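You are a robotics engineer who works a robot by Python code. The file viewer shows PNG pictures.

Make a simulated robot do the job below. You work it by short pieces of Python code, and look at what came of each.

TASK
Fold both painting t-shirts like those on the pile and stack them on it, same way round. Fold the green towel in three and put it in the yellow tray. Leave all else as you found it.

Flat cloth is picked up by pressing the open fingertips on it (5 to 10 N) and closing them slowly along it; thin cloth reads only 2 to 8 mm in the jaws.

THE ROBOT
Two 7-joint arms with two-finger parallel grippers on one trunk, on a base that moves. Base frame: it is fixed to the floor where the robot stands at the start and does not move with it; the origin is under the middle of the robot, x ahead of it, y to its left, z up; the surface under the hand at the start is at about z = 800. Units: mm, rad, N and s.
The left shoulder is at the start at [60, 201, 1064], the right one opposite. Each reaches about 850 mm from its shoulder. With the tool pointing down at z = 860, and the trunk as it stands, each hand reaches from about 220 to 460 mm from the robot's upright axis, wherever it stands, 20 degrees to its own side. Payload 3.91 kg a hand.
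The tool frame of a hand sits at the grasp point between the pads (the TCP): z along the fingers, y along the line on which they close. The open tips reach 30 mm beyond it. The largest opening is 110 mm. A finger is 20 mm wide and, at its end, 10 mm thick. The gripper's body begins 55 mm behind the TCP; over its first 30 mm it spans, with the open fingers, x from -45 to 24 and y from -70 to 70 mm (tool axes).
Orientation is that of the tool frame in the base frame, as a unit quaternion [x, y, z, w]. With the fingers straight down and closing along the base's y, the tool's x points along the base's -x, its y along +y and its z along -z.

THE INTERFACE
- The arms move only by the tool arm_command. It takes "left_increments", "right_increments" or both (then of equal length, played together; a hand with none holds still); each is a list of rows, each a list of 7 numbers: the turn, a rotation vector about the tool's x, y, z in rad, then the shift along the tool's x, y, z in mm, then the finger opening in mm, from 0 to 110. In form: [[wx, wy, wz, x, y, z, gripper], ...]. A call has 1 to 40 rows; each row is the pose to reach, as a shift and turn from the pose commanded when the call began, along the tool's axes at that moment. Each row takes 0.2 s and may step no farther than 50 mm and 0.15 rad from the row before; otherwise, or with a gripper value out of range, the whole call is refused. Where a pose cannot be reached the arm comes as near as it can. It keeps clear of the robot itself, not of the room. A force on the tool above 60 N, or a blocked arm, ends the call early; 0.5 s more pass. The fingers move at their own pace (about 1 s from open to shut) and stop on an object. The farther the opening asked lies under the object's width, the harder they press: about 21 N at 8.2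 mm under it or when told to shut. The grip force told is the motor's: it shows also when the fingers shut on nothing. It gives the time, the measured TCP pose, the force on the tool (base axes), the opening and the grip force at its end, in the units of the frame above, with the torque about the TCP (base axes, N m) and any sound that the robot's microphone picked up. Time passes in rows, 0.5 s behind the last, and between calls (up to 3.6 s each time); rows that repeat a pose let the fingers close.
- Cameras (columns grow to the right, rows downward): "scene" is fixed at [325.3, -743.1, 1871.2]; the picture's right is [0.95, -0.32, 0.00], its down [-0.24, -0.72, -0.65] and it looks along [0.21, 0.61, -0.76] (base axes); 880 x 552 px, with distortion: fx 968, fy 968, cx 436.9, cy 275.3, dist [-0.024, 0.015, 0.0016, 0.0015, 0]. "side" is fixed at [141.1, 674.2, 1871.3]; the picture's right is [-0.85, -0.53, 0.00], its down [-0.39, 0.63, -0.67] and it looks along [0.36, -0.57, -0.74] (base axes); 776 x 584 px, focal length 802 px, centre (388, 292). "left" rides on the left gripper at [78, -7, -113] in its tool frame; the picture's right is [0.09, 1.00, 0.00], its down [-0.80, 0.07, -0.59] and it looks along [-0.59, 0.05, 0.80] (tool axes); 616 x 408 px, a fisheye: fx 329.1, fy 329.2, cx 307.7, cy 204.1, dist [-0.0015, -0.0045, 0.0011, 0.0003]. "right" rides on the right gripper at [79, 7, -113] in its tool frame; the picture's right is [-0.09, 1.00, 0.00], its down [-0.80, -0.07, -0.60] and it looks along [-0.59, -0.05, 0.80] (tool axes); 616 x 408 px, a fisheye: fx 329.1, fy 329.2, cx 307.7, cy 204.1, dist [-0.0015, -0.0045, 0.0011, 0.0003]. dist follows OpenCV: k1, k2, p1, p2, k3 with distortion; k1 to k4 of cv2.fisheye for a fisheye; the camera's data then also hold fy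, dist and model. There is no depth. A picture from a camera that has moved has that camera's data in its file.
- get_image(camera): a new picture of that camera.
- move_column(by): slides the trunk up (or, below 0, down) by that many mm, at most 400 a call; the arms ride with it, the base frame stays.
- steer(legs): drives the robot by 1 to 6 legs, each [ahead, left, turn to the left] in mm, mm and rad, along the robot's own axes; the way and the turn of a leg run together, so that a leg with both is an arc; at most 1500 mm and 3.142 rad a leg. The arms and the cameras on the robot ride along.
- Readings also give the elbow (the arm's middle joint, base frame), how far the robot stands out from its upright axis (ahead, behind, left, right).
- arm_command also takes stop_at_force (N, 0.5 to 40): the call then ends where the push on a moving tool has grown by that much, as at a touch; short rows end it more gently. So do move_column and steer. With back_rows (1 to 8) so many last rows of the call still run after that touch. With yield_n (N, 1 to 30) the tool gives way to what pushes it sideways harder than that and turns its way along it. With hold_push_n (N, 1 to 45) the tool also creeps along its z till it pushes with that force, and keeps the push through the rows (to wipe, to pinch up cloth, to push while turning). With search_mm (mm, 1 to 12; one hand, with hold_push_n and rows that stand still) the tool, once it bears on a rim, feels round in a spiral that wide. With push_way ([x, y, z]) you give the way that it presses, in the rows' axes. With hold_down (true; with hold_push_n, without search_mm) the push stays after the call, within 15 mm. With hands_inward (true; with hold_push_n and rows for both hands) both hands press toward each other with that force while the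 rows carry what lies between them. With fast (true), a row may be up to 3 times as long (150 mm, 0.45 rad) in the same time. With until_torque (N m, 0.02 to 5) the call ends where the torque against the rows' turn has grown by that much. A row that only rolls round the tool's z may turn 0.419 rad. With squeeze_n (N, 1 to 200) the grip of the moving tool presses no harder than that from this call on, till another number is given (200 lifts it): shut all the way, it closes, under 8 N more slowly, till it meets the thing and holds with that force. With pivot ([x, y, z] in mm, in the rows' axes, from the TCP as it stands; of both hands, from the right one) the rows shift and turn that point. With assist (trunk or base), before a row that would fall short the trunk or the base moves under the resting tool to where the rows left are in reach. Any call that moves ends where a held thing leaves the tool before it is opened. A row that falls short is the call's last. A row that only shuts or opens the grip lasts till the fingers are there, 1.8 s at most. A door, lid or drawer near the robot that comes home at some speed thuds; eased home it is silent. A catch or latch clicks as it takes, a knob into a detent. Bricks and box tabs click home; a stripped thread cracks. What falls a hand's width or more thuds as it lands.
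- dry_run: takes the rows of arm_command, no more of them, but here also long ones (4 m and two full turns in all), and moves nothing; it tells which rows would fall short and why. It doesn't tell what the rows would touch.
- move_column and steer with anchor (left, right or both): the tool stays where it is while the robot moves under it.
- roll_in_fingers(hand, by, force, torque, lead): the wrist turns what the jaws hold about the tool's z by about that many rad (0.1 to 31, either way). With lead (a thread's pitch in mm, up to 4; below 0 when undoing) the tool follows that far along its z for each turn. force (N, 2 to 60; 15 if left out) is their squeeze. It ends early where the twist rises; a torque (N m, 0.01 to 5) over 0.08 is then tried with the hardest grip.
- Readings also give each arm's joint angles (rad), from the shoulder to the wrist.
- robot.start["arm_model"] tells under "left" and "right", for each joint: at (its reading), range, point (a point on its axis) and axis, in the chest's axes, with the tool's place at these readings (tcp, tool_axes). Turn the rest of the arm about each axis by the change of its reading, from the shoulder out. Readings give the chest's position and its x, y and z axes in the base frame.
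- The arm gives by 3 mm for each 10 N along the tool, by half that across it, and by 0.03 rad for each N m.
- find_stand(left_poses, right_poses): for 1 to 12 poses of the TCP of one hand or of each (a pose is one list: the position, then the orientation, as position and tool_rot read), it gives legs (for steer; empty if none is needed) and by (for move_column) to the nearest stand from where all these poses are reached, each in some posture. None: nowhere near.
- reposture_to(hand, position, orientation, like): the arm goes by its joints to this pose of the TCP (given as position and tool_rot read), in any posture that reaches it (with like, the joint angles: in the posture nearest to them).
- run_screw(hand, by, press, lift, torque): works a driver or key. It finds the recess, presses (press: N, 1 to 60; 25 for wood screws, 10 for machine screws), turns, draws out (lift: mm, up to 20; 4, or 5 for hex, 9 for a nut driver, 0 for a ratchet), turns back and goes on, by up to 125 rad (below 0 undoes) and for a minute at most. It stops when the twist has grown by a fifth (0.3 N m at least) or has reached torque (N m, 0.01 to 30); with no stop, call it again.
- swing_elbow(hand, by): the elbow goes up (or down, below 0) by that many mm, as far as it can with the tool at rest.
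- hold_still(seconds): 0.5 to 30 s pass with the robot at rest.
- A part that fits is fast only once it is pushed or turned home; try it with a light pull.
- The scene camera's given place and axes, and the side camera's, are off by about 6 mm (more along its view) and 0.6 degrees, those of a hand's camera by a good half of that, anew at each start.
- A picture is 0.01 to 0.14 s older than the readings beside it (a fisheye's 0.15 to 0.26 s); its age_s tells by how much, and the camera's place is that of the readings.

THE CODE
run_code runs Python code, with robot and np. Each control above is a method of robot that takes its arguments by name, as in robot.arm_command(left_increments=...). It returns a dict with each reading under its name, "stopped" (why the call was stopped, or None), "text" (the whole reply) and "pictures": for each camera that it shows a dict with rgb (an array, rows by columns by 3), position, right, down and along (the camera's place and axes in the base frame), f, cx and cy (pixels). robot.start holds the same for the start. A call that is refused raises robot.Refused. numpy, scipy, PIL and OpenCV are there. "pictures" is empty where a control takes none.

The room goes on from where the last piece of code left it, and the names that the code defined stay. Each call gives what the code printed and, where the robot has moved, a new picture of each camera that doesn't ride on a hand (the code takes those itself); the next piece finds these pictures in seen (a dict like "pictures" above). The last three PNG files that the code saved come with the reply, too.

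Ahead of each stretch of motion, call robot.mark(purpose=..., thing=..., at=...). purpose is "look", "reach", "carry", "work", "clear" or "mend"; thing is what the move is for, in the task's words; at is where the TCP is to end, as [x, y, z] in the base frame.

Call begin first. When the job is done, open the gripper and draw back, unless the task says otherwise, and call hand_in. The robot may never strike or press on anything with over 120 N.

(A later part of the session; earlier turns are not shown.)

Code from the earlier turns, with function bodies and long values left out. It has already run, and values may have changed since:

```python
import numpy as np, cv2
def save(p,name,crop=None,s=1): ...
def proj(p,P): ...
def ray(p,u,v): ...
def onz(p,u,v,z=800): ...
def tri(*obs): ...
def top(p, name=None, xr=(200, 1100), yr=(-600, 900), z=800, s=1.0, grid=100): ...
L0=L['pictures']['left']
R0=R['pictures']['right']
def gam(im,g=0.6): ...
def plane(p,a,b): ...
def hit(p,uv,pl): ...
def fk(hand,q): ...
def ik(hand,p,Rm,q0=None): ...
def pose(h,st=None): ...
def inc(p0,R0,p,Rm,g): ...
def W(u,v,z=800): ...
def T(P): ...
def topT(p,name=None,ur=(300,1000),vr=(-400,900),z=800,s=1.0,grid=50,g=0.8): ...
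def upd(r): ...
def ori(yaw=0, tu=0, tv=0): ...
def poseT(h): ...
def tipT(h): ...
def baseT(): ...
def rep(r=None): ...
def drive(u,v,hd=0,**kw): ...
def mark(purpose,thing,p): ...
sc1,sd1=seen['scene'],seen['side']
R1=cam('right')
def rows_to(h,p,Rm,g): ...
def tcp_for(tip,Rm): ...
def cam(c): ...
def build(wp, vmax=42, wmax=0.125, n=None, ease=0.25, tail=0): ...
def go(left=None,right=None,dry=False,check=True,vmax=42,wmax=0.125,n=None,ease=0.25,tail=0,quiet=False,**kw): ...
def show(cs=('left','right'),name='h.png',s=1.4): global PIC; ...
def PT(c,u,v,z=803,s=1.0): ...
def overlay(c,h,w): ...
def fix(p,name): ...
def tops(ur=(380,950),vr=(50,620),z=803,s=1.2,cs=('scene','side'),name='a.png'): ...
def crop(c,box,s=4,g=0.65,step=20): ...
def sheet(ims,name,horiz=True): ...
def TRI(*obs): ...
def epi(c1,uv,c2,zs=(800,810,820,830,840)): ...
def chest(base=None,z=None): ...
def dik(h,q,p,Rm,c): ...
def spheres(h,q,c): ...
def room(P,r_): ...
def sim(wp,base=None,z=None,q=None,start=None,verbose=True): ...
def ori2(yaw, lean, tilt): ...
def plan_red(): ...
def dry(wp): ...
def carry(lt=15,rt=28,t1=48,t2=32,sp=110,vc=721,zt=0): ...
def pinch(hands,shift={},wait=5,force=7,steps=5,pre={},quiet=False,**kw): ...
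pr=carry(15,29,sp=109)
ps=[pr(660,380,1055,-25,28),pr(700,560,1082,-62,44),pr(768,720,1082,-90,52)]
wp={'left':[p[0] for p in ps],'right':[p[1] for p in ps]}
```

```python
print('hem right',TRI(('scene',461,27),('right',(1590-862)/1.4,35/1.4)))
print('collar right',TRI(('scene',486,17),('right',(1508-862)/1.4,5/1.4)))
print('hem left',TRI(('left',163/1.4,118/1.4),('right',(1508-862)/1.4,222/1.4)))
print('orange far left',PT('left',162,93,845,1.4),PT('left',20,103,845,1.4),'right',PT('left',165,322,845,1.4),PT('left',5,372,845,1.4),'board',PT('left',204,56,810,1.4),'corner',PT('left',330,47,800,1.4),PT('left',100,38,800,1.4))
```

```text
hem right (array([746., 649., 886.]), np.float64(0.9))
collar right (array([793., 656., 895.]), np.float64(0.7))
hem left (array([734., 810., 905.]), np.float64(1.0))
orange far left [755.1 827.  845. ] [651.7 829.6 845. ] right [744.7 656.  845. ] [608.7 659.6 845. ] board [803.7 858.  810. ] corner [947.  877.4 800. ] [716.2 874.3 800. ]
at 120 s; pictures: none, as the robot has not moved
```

```python
ps=[pr(772,724,1045,-90,52),pr(752,724,1015,-90,50),pr(690,724,958,-90,45),pr(625,724,902,-90,38),pr(578,724,870,-90,33)]
wp={'left':[p[0] for p in ps],'right':[p[1] for p in ps]}
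mark('carry','red painting t-shirt',(562,724,892))
r=go(**wp,vmax=24)
show(); sheet([crop('scene',(300,0,540,130),4)],'a.png')
```

```text
> left joints allow a turn about the tool's z of: [0.524, -6.283]
  > right joints allow a turn about the tool's z of: [0.0, -3.491]
left tcp [562.6 770.5 894.3] tip [578.4 778.2 870. ] z [ 0.53  0.26 -0.81] F [ 0.5 -0.1  0.4] w 7.4 19.1 q [ 0.55  0.52 -0.41  2.05 -0.86 -0.35 -1.53] elb [ 389.  636. 1356.]
right tcp [563.9 655.1 892. ] tip [578.4 669.7 870.1] z [ 0.48  0.48 -0.73] F [ 0.1 -0.3  0.9] w 7.1 18.5 q [-1.41  1.55 -0.52  1.13  0.05  0.19 -0.35] elb [ 313.  356. 1232.]
t 123.9 base [203.3 239.2   2.9] chest z 1111.2 out [420.0, 290.0, 580.0, 290.0]
at 124 s; pictures: scene, side, h.png, a.png
```

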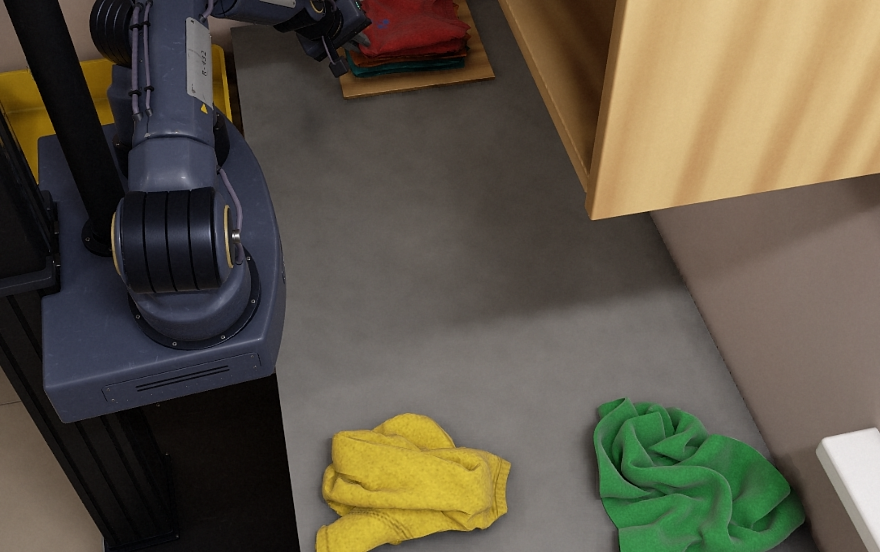

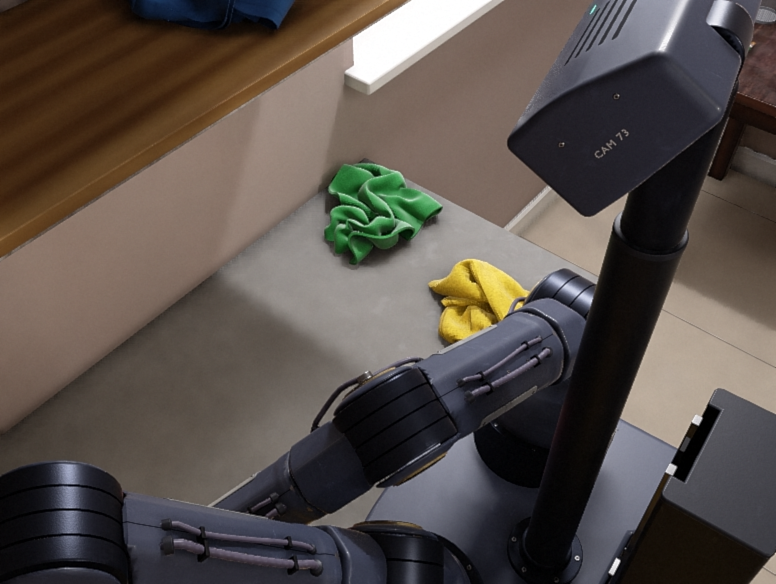

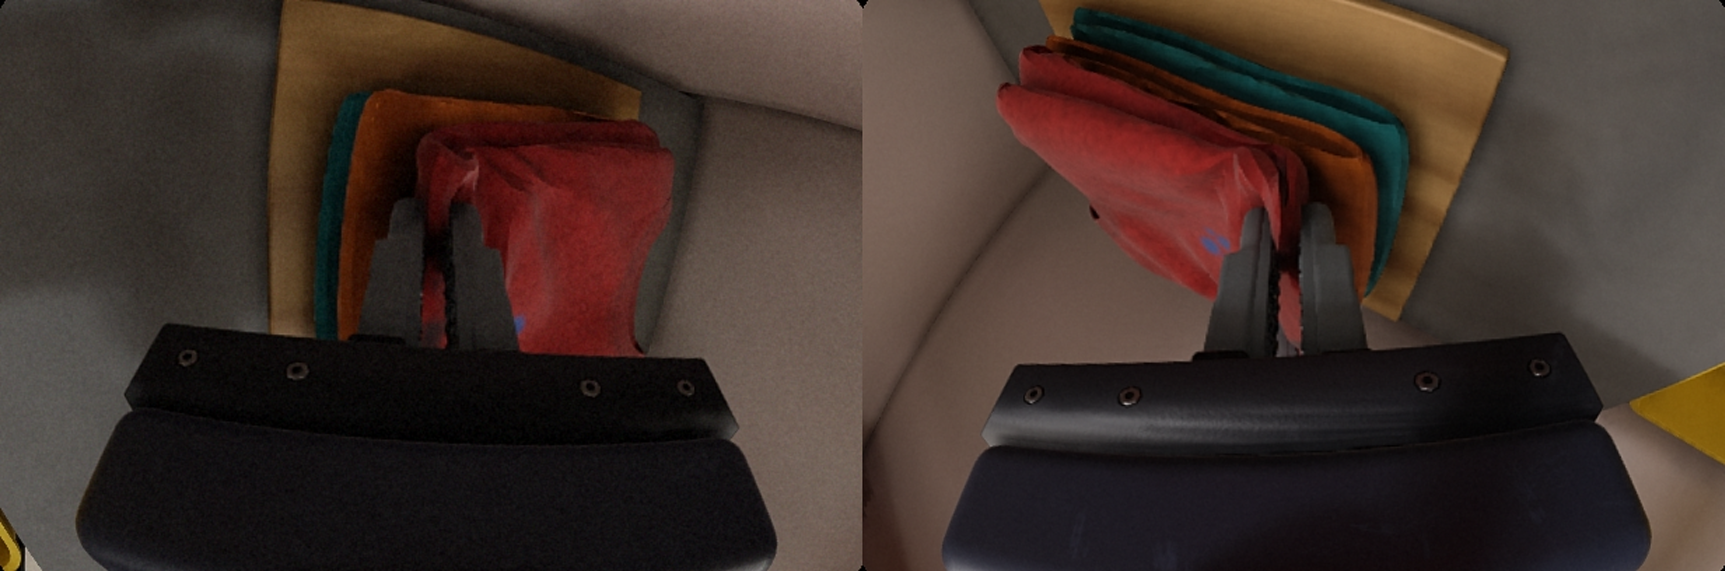

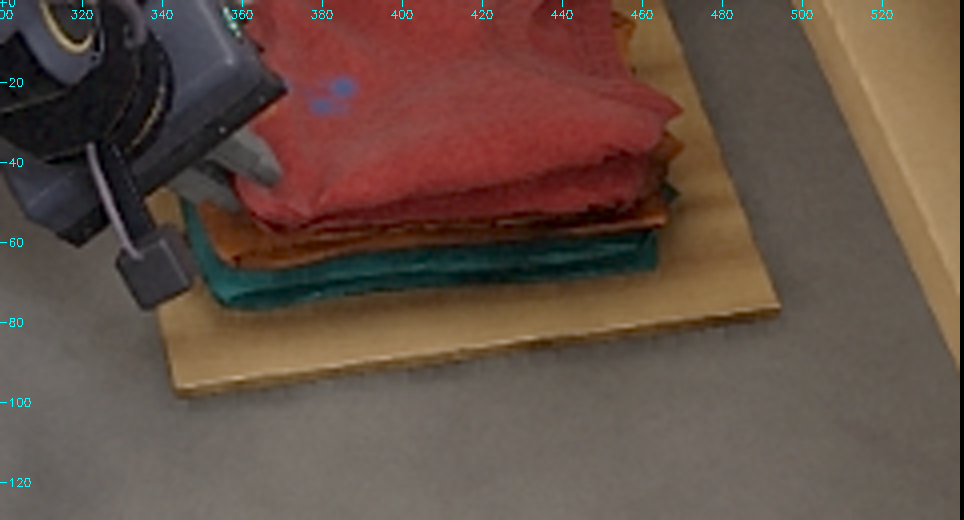

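```python
def G(p,g): return tuple((x[0],x[1],g) for x in p)
ps=[pr(576,724,863,-90,34),G(pr(575,724,863,-90,34),18),G(pr(562,724,864,-90,34),28),G(pr(542,722,880,-90,32),30),G(pr(520,712,925,-90,25),30)]
wp={'left':[p[0] for p in ps],'right':[p[1] for p in ps]}
mark('clear','red painting t-shirt',(508,712,950))
r=go(**wp,vmax=16,ease=0.15)
show(); sheet([crop('scene',(300,0,540,130),4)],'a.png')
```

```text
> left hand out of reach, approached as far as the arm can: row 3 (row 3: the arm would meet the other arm; short by 8.0 mm and 0.0 rad)
  > left joints allow a turn about the tool's z of: [0.0, -2.793]
  > right joints allow a turn about the tool's z of: [0.0, -3.665]
left tcp [553.  770.8 886.9] tip [569.2 778.4 862.8] z [ 0.54  0.25 -0.8 ] F [-0.2  0.3  0.4] w 28.5 0.0 q [ 0.75  0.51 -0.21  2.06 -0.73 -0.34 -1.75] elb [ 364.  658. 1350.]
right tcp [545.7 655.2 886.1] tip [560.4 669.6 864.3] z [ 0.49  0.48 -0.73] F [ 0.4 -0.4  0.6] w 28.2 0.1 q [-1.43  1.55 -0.48  1.16 -0.21  0.18 -0.09] elb [ 305.  356. 1234.]
t 126.5 base [203.3 239.2   2.9] chest z 1111.6 out [410.0, 290.0, 580.0, 290.0]
at 127 s; pictures: scene, side, h.png, a.png
```

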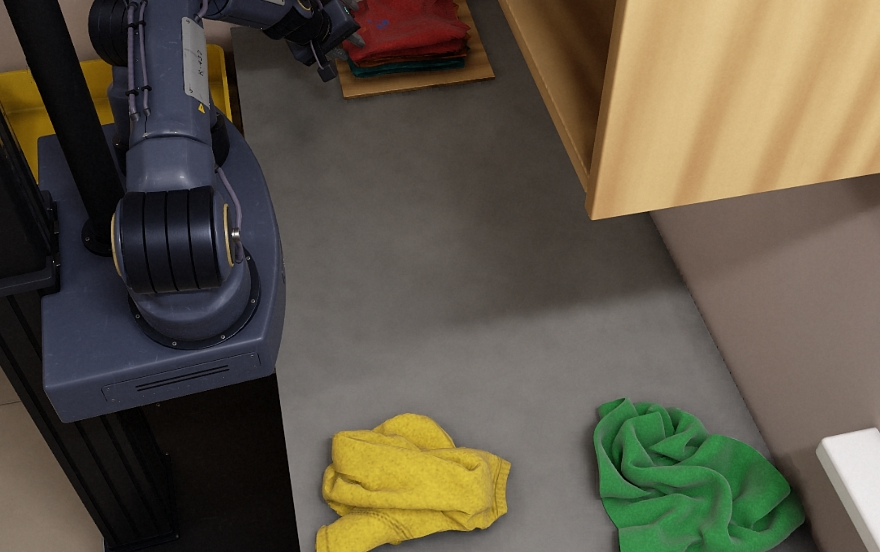

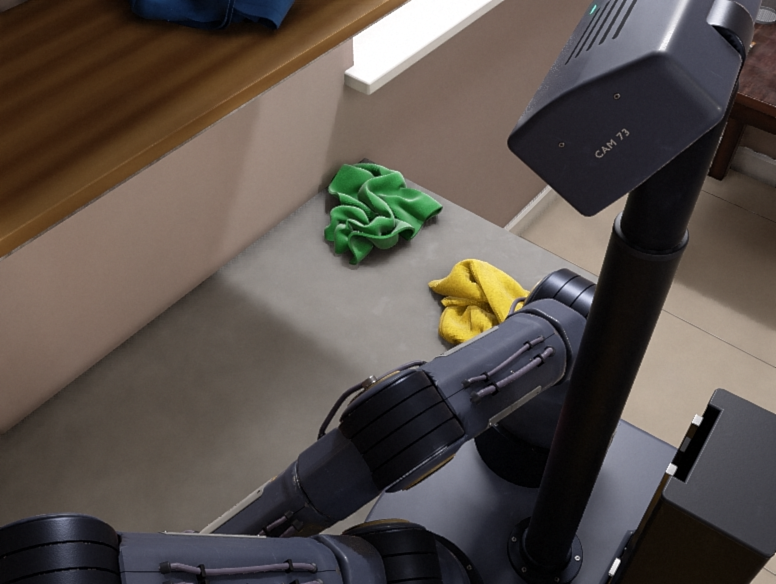

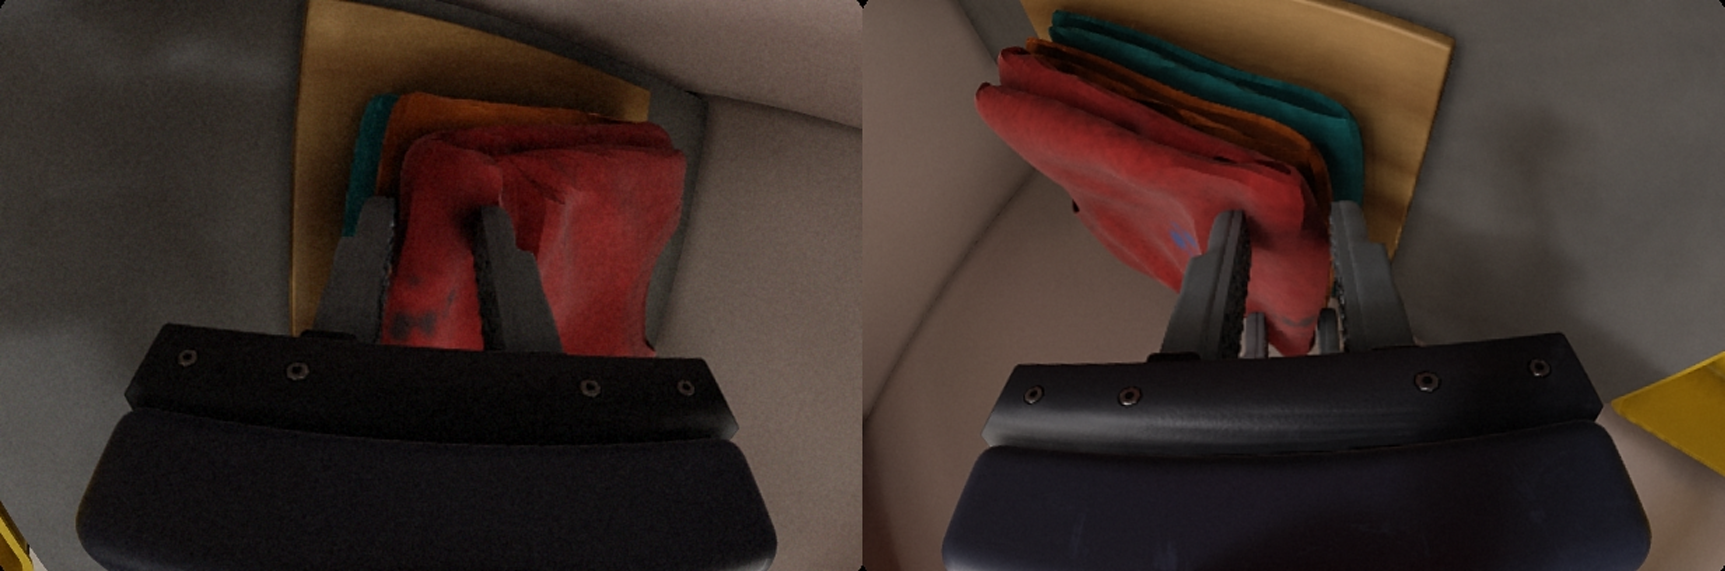

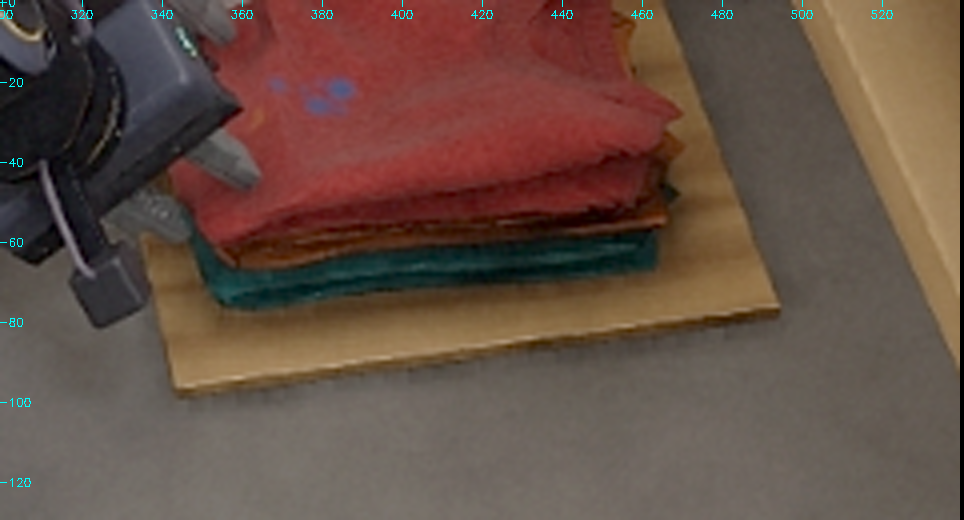

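```python
Rl=poseT('left')[1]; Rr=poseT('right')[1]
mark('clear','red painting t-shirt',(540,330,1010))
r=go(right=[((540,655,872),Rr,30),((535,600,905),ori(88,22,24),34),((535,520,945),ori(80,14,14),44),((545,330,980),ori(50,6,0),60)],
     left=[((568,778,863),Rl,30),((540,776,876),Rl,30),((525,740,925),ori(-75,22,8),44),((530,640,980),ori(-35,6,0),60)])
show(); sheet([crop('scene',(300,0,540,130),4)],'a.png')
```

```text
> left joints allow a turn about the tool's z of: [2.793, -3.84]
  > right joints allow a turn about the tool's z of: [3.665, -3.84]
left tcp [ 527.1  638.7 1009.5] tip [530.1 638.9 979.7] z [ 0.1   0.01 -0.99] F [-0.3  0.2 -0.3] w 58.3 0.1 q [ 1.26  0.16  0.87  2.07 -0.57  0.8  -0.73] elb [ 262.  608. 1408.]
right tcp [ 542.   329.6 1009.2] tip [545.1 329.6 979.4] z [ 0.1   0.   -0.99] F [-0.3  0.1  0.6] w 59.2 0.1 q [-0.89  0.69 -0.07  1.86 -0.37  0.82  0.28] elb [ 406.  118. 1414.]
t 131.5 base [203.3 239.2   2.9] chest z 1111.4 out [390.0, 290.0, 440.0, 300.0]
at 132 s; pictures: scene, side, h.png, a.png
```

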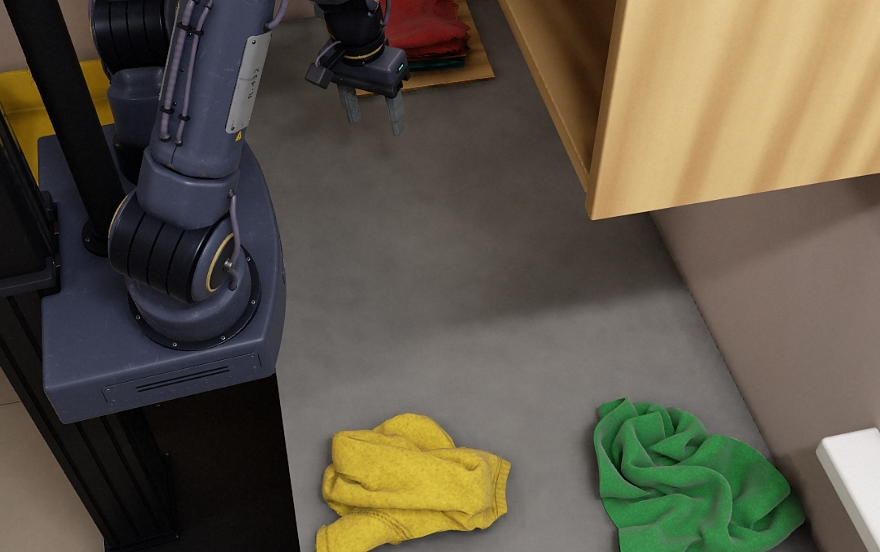

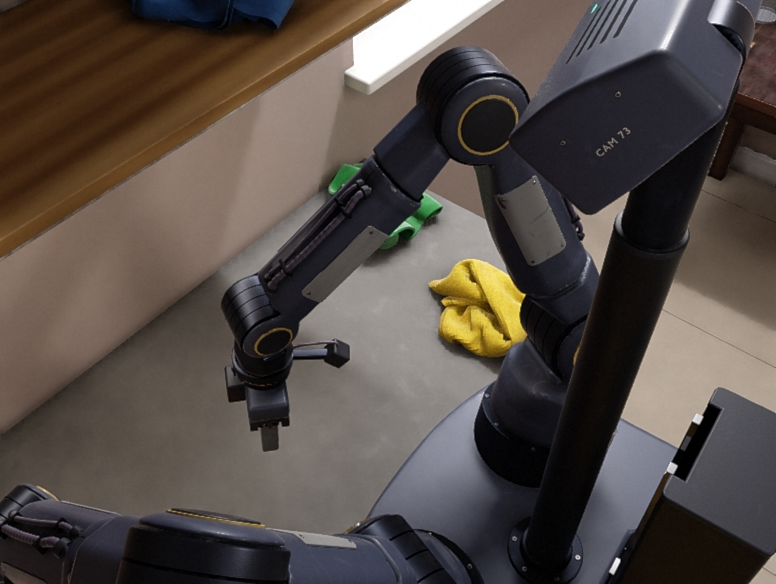

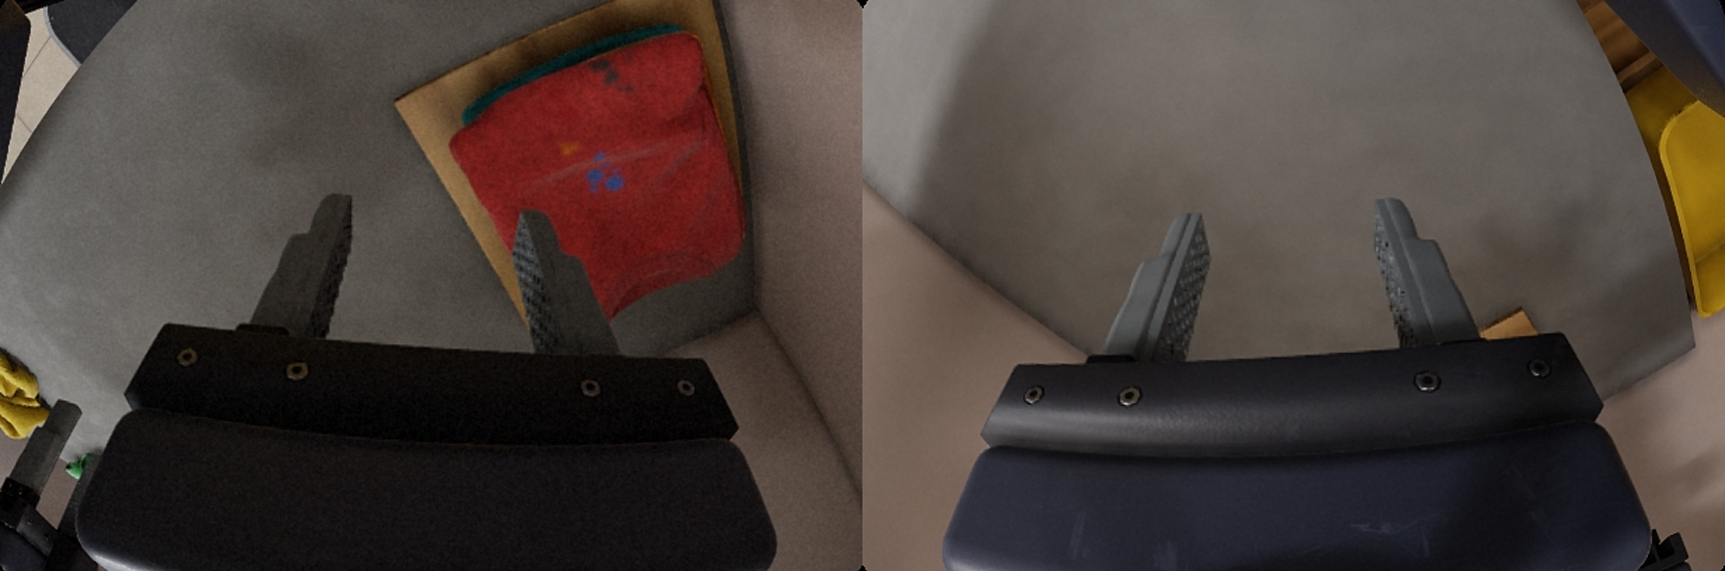

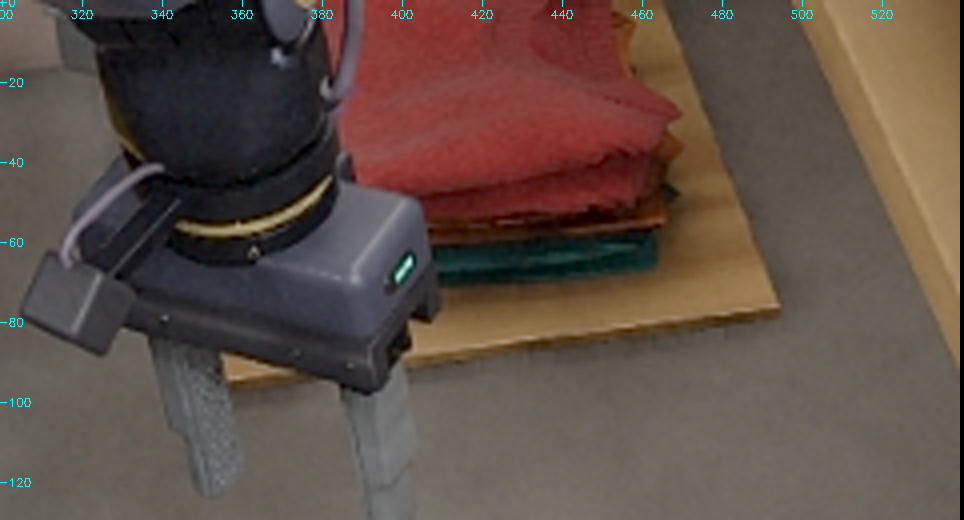

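```python
L0f,R0f,R1f=fix(L0,'left'),fix(R0,'right'),fix(R1,'right')
def enh(p,box,s,step=20):
    q=dict(p); im=p['rgb'].astype(np.float32)
    lab=cv2.cvtColor(p['rgb'],cv2.COLOR_RGB2LAB); lab[...,0]=cv2.createCLAHE(2.5,(6,6)).apply(cv2.GaussianBlur(lab[...,0],(0,0),0.6)); q['rgb']=cv2.cvtColor(lab,cv2.COLOR_LAB2RGB)
    return crop(q,box,s,1.0,step)
sheet([enh(R0f,(240,20,450,260),4),enh(L0f,(30,0,190,185),4.5)],'a.png')
sheet([enh(PIC['scene'],(300,400,525,552),6)],'b.png')
sheet([enh(fix(sd1,'side'),(415,245,590,370),5),enh(R1f,(55,0,265,205),4)],'c.png')
```

```text
at 132 s; pictures: a.png, b.png, c.png
```

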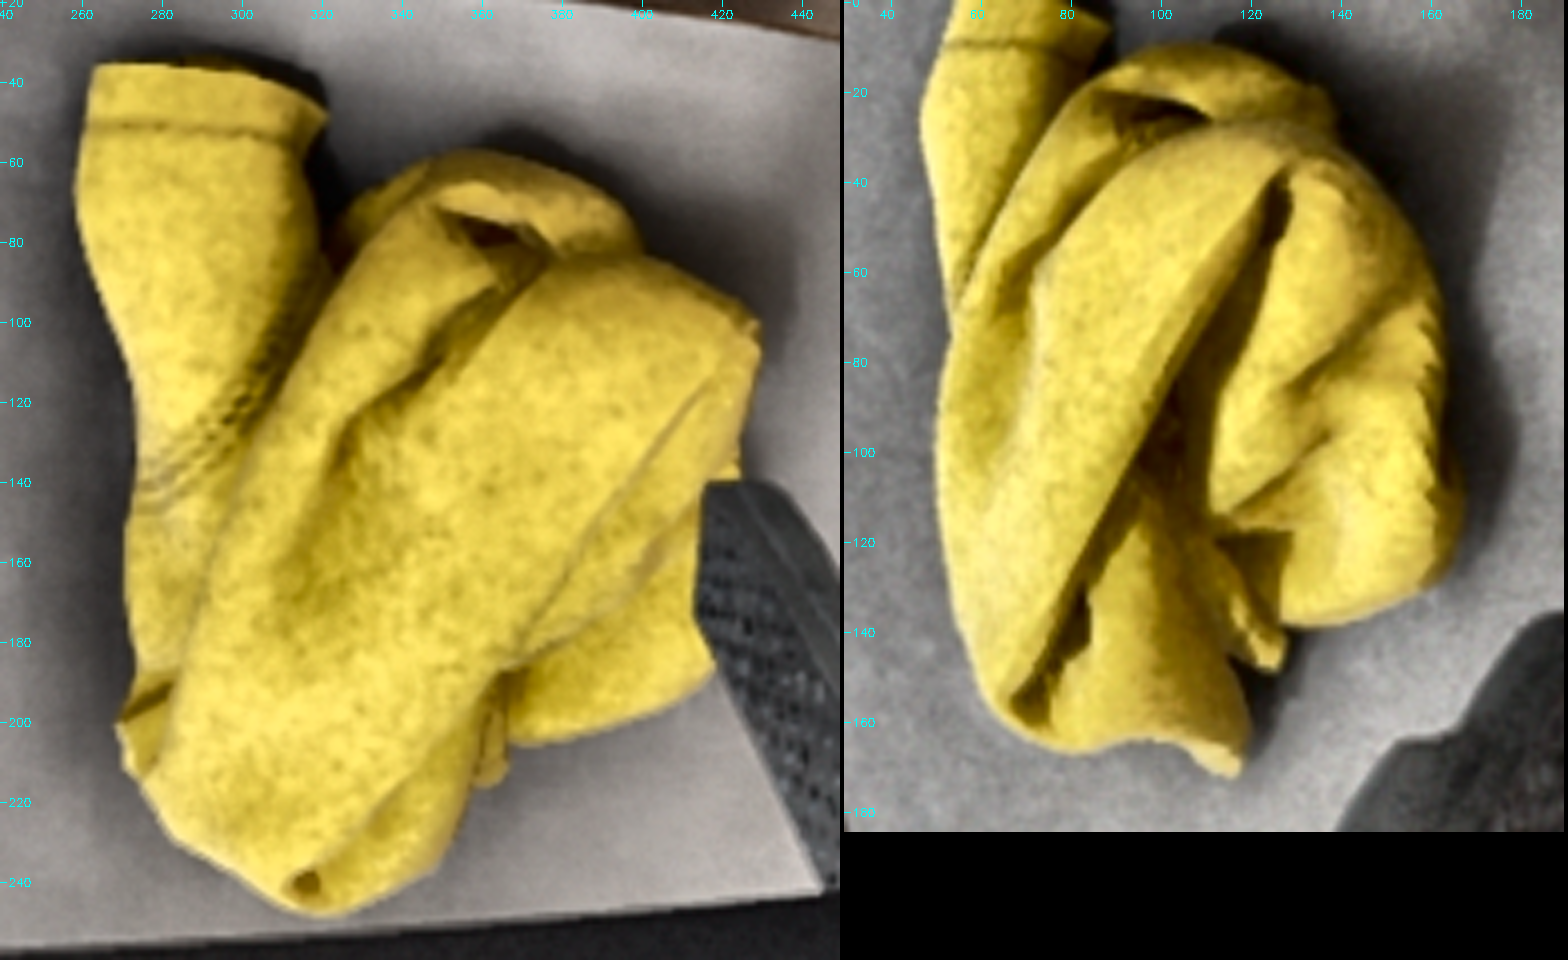

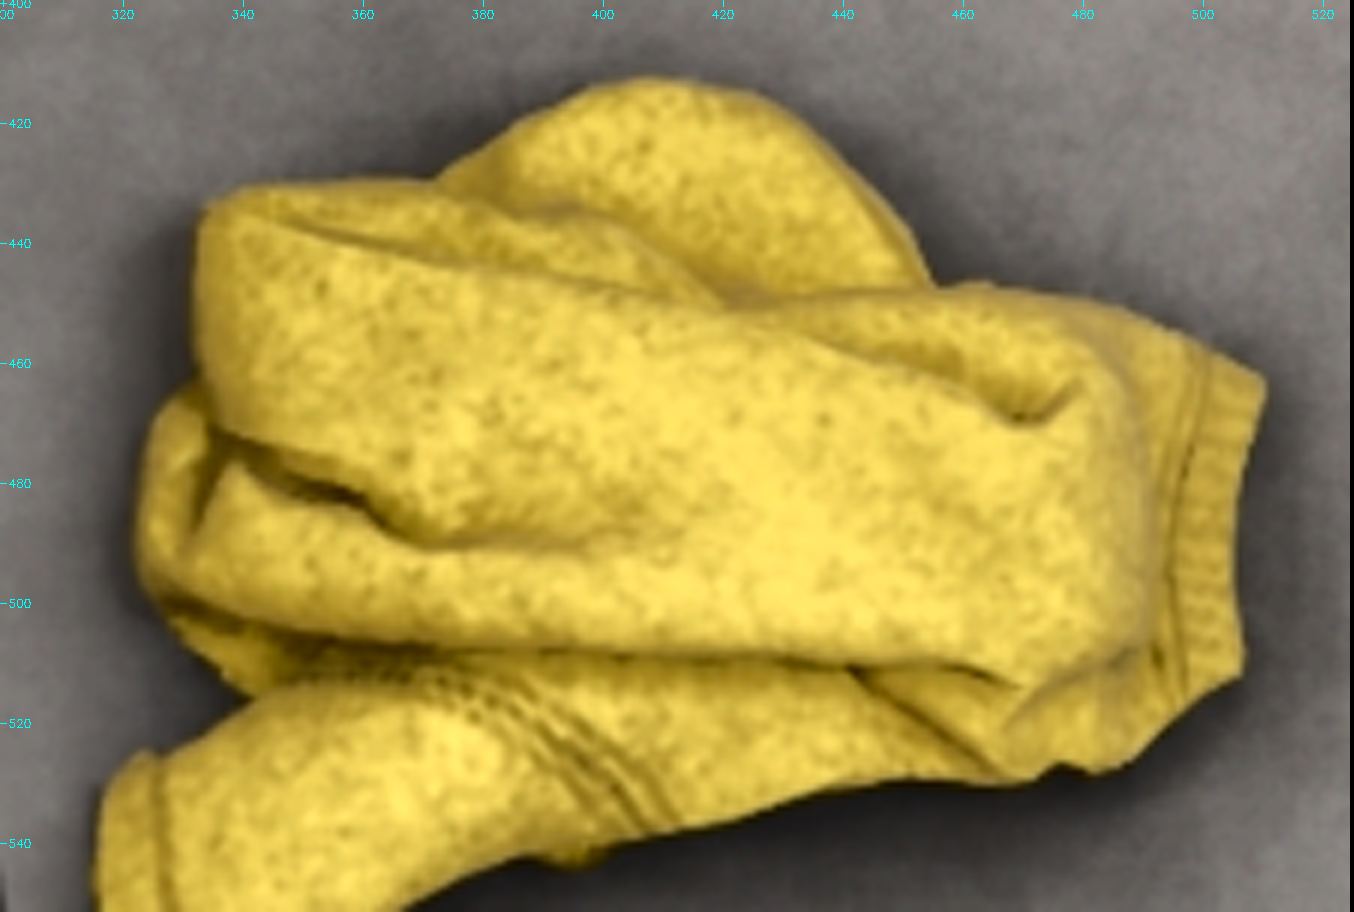

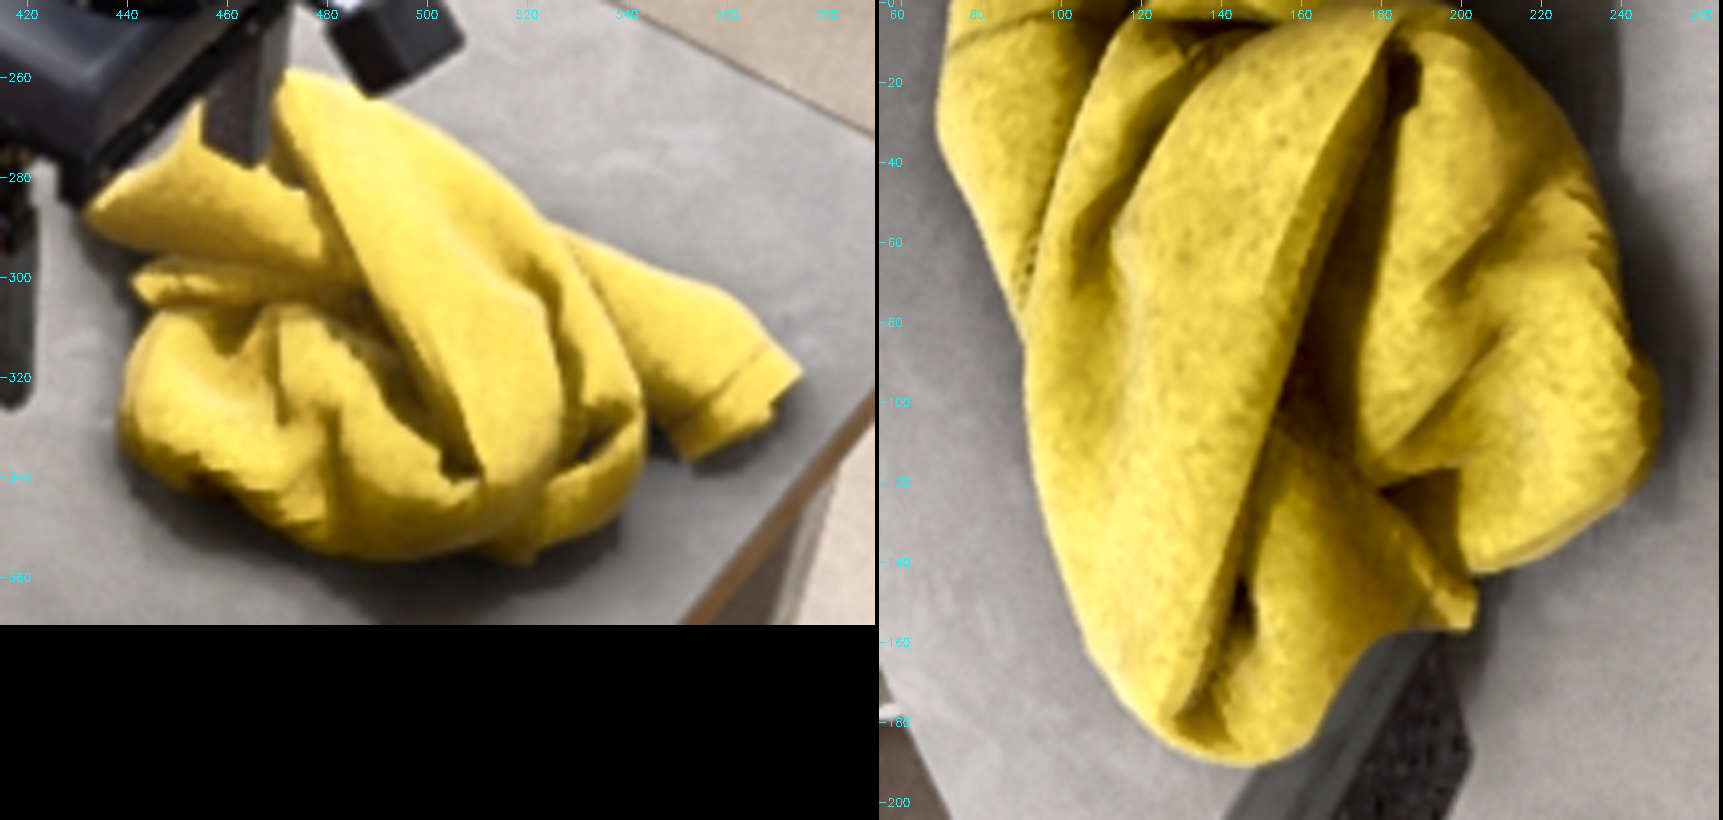

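```python
sd1f=fix(sd1,'side'); scn=PIC['scene']
print('collar left tip',TRI((scn,510,463),(sd1f,432,287),(L0f,116,171)))
print('collar right tip',TRI((scn,507,511),(sd1f,454,266)))
print('shoulder seam',TRI((scn,408,538),(R0f,274,143)))
print('cuff top',TRI((R0f,263,36),(sd1f,575,319)))
print('cuff low',TRI((R0f,321,46),(sd1f,553,337),(scn,324,525)))
print('little tip',TRI((sd1f,442,302),(L0f,125,148),(R1f,202,156)))
print('top',TRI((scn,472,468),(R0f,317,240)),TRI((scn,345,435),(R0f,425,100)))
print('left lobe',TRI((scn,410,413),(R1f,248,105)))
```

```text
collar left tip (array([ 616., -136.,  803.]), np.float64(5.6))
collar right tip (array([ 603., -198.,  812.]), np.float64(0.9))
shoulder seam (array([ 478., -209.,  813.]), np.float64(2.3))
cuff top (array([ 365., -217.,  820.]), np.float64(0.1))
cuff low (array([ 380., -167.,  807.]), np.float64(5.8))
little tip (array([ 562., -102.,  825.]), np.float64(1.9))
top (array([ 566., -162.,  862.]), np.float64(1.9)) (array([429., -49., 798.]), np.float64(2.9))
left lobe (array([516., -44., 819.]), np.float64(0.5))
at 132 s; pictures: none, as the robot has not moved
```

```python
mark('reach','yellow painting t-shirt',(590,-95,930))
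r=drive(135,30,0)
wp=dict(left=[((560,150,960),ori(-10,5),50),((590,-85,895),ori(0,0,-12),44)],right=[((480,-60,960),ori(20,3),50),((490,-215,880),ori(0,0,12),44)])
q=sim(wp)
r=go(**wp)
show(); sheet([enh(PIC['left'],(120,0,440,240),4)],'a.png'); sheet([enh(PIC['right'],(200,0,520,240),4)],'b.png')
```

```text
left tcp [ 479.9  413.6 1008.9] tip [483.  413.6 979.1] z [ 0.1   0.   -0.99] F [-0.4  0.4 -0.5] w 58.3 0.2 q [ 1.26  0.16  0.87  2.07 -0.57  0.8  -0.73] elb [ 213.  395. 1407.]
right tcp [ 479.4  104.2 1008.8] tip [482.5 104.1 979. ] z [ 0.1  -0.   -0.99] F [-0.4 -0.1  0.2] w 59.2 0.1 q [-0.89  0.69 -0.07  1.86 -0.37  0.82  0.28] elb [ 333. -102. 1414.]
t 133.3 base [1.394e+02 2.880e+01 1.000e-01] chest z 1111.4 out [390.0, 290.0, 450.0, 300.0]
0 arm-arm 78 | l err 0 cup/wallL/wallB/tab [143 365 338 234] q [ 0.3  0.6  0.7  2.  -1.   1.   0.9] | r err 0 cup/wallL/wallB/tab [177 703 405 233] q [-0.7  0.4 -0.3  2.2 -0.4  0.7  0.4]
1 arm-arm 66 | l err 0 cup/wallL/wallB/tab [ 93 417 295 158] q [-0.2  1.2  0.7  1.5 -1.   0.9  1.2] | r err 0 cup/wallL/wallB/tab [179 859 395 143] q [ 0.1  0.5 -0.2  2.2 -0.1  0.5 -0.2]
  > left joints allow a turn about the tool's z of: [4.363, -3.142]
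  > right joints allow a turn about the tool's z of: [4.363, -3.665]
left tcp [590.  -79.1 923.2] tip [590.  -85.2 893.8] z [ 0.   -0.2  -0.98] F [0.  0.6 0.2] w 44.3 0.1 q [-0.17  1.15  0.65  1.51 -0.96  0.93  1.22] elb [ 501.  231. 1259.]
right tcp [ 489.5 -221.4  908.7] tip [ 489.5 -215.2  879.4] z [ 0.    0.21 -0.98] F [-0.6  0.   0. ] w 45.6 0.0 q [ 0.1   0.47 -0.23  2.17 -0.06  0.47 -0.26] elb [ 351. -288. 1390.]
t 137.7 base [1.394e+02 2.870e+01 1.000e-01] chest z 1111.6 out [500.0, 290.0, 290.0, 380.0]
at 138 s; pictures: scene, side, h.png, a.png, b.png
```

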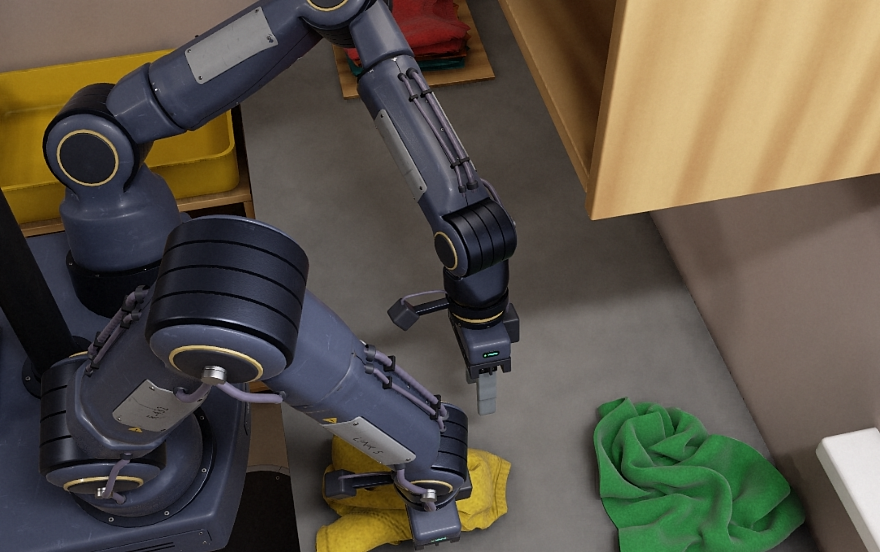

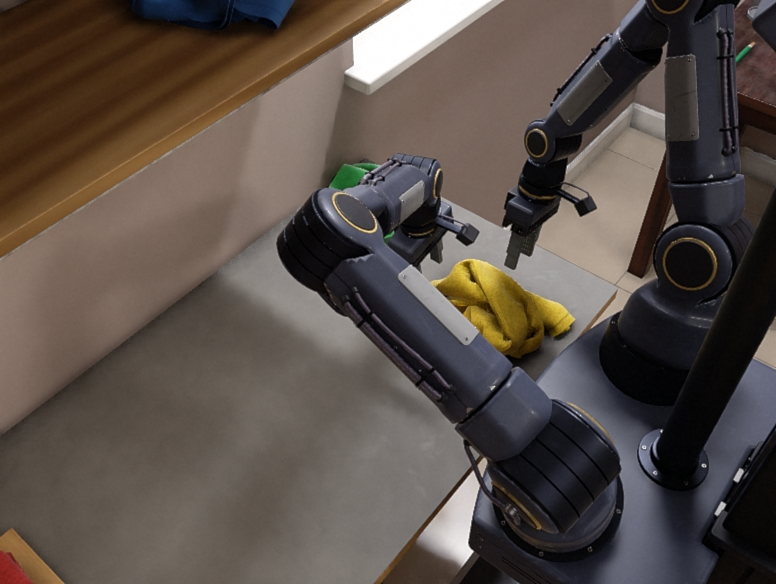

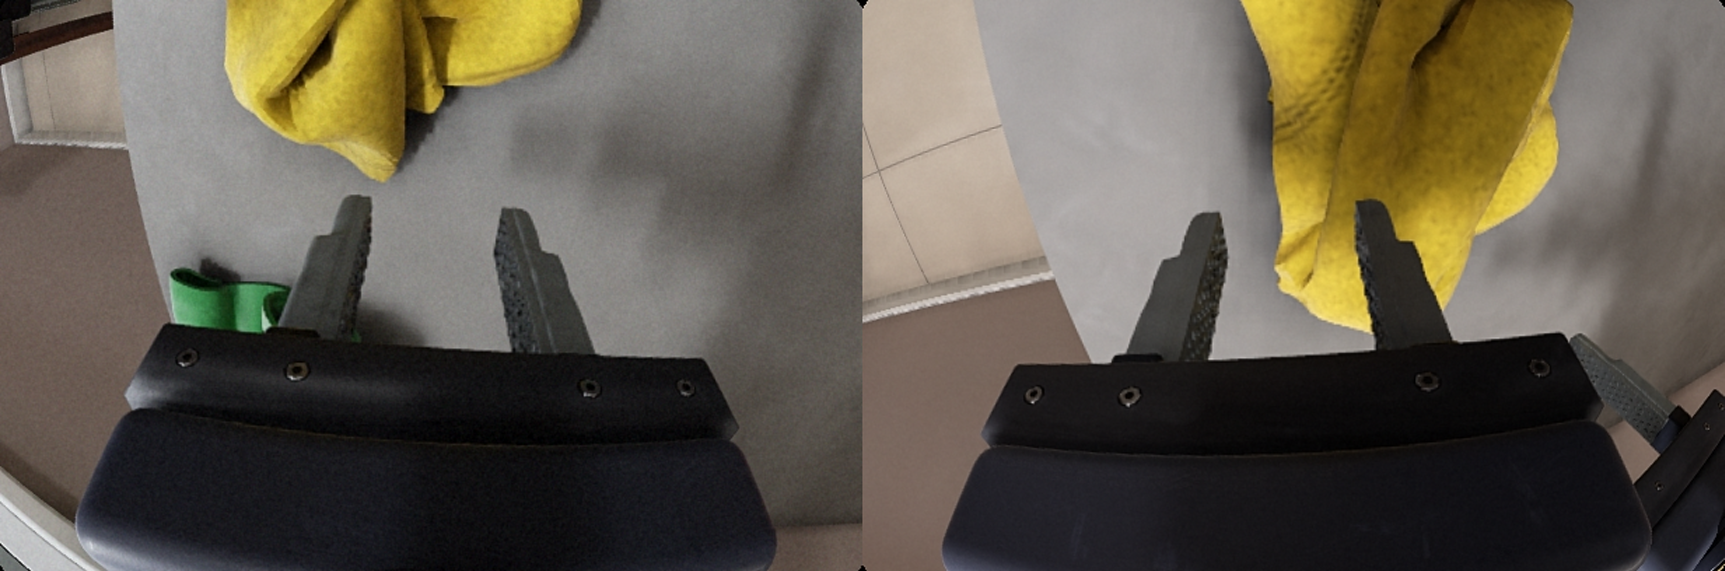

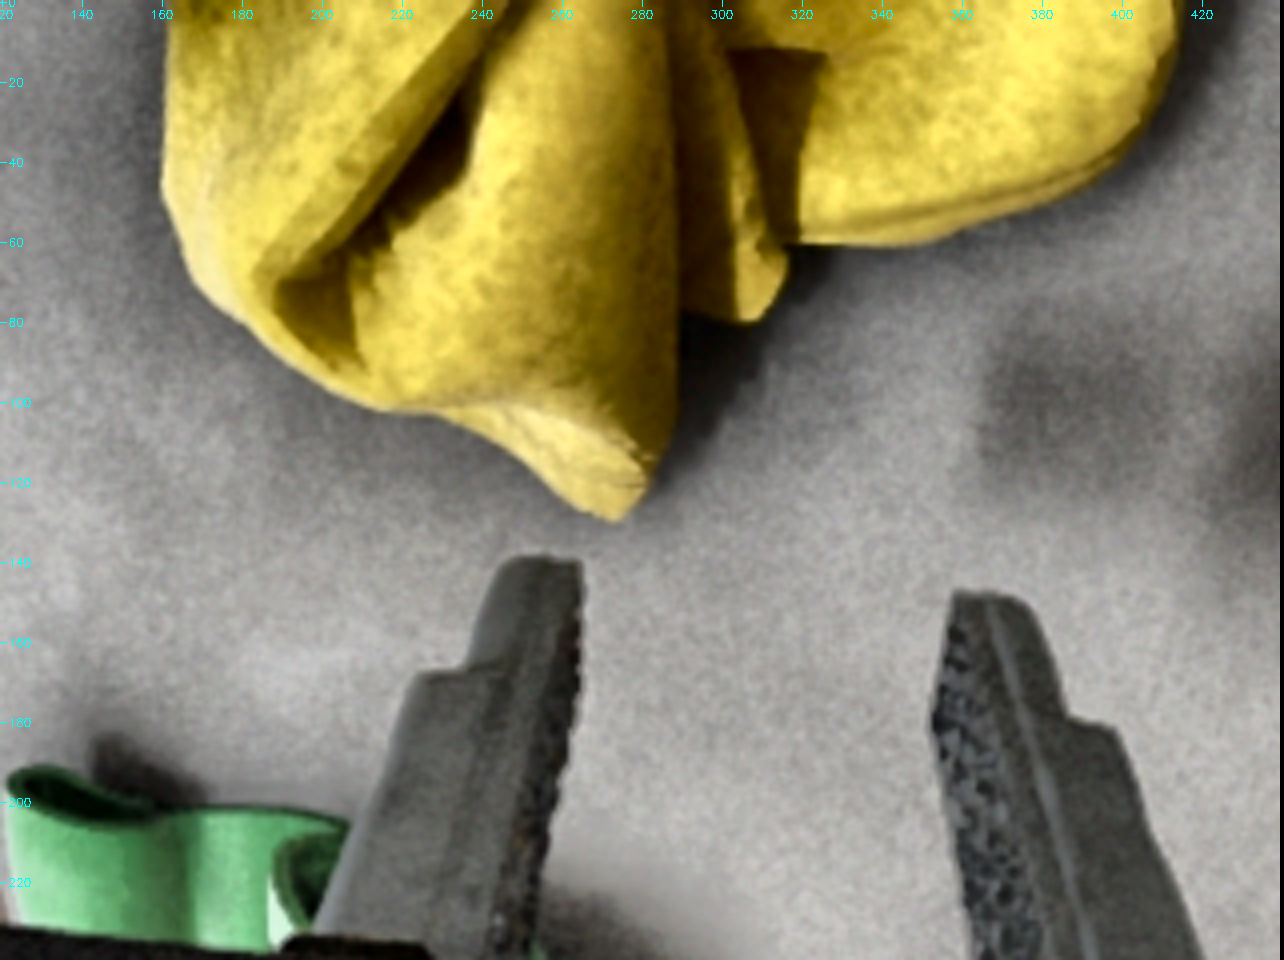

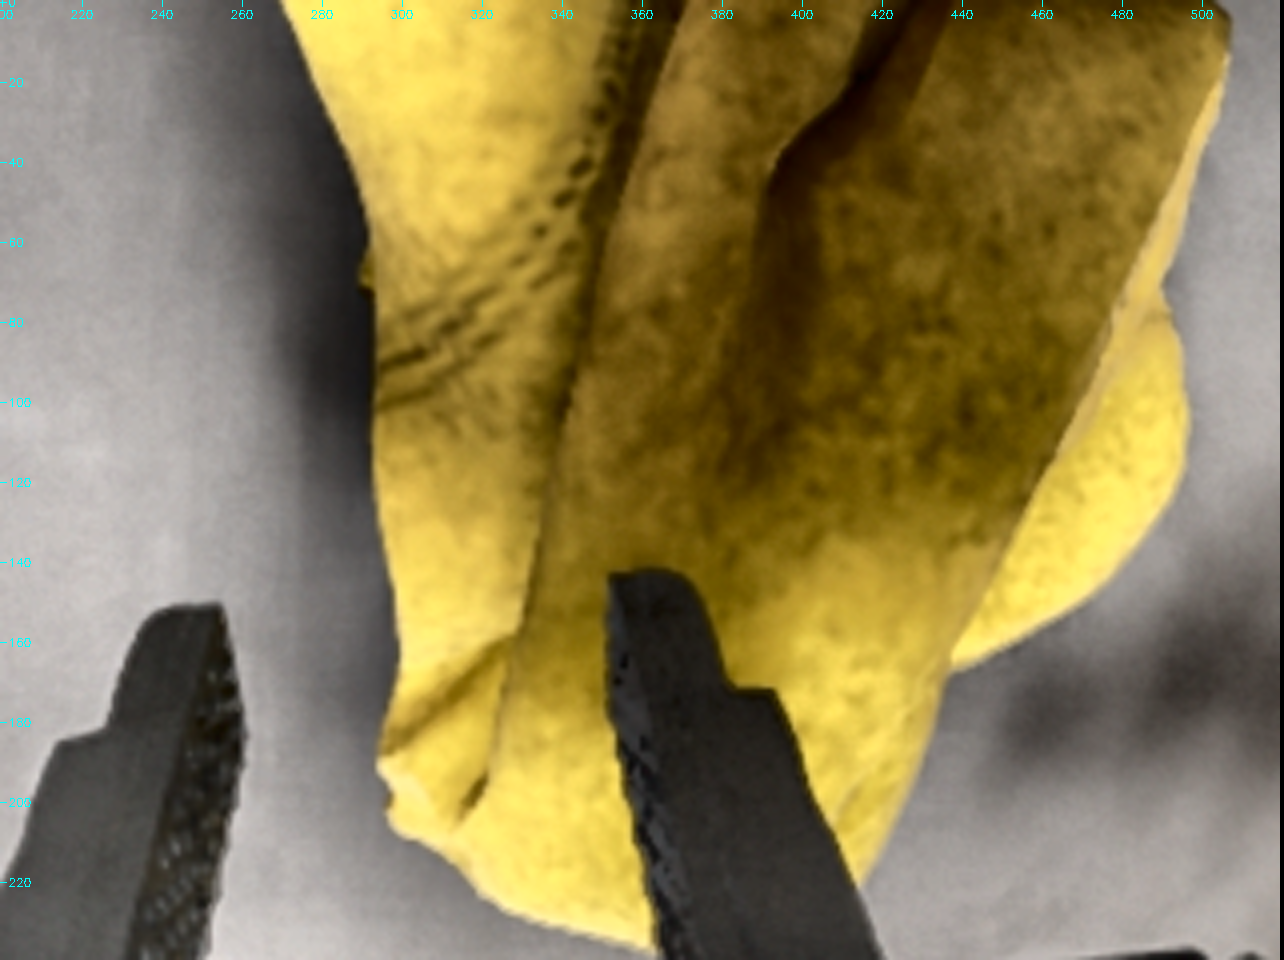

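```python
print('collar corner',TRI((scn,510,463),('left',275,129)),TRI((sd1f,432,287),('left',278,127)))
print('band mid',TRI((scn,505,488),('left',235,103)))
print('collar r',TRI((scn,507,511),('right',298,206)))
print('shoulder',TRI((scn,408,537),('right',294,96)),TRI((R0f,274,143),('right',294,96)))
print('edge',TRI((scn,470,530),('right',294,190)), 'valley',TRI((scn,400,509),('right',345,95)))
sheet([topT(PIC['left'],None,(450,680),(-250,-20),815,3),topT(PIC['right'],None,(420,650),(-280,-50),815,3)],'a.png')
```

```text
collar corner (array([ 622., -131.,  799.]), np.float64(3.7)) (array([ 603., -122.,  823.]), np.float64(3.9))
band mid (array([ 605., -165.,  802.]), np.float64(6.0))
collar r (array([ 600., -197.,  781.]), np.float64(13.4))
shoulder (array([ 479., -205.,  808.]), np.float64(2.4)) (array([ 472., -209.,  821.]), np.float64(1.1))
edge (array([ 553., -213.,  809.]), np.float64(2.1)) valley (array([ 477., -174.,  823.]), np.float64(1.3))
at 138 s; pictures: a.png
```

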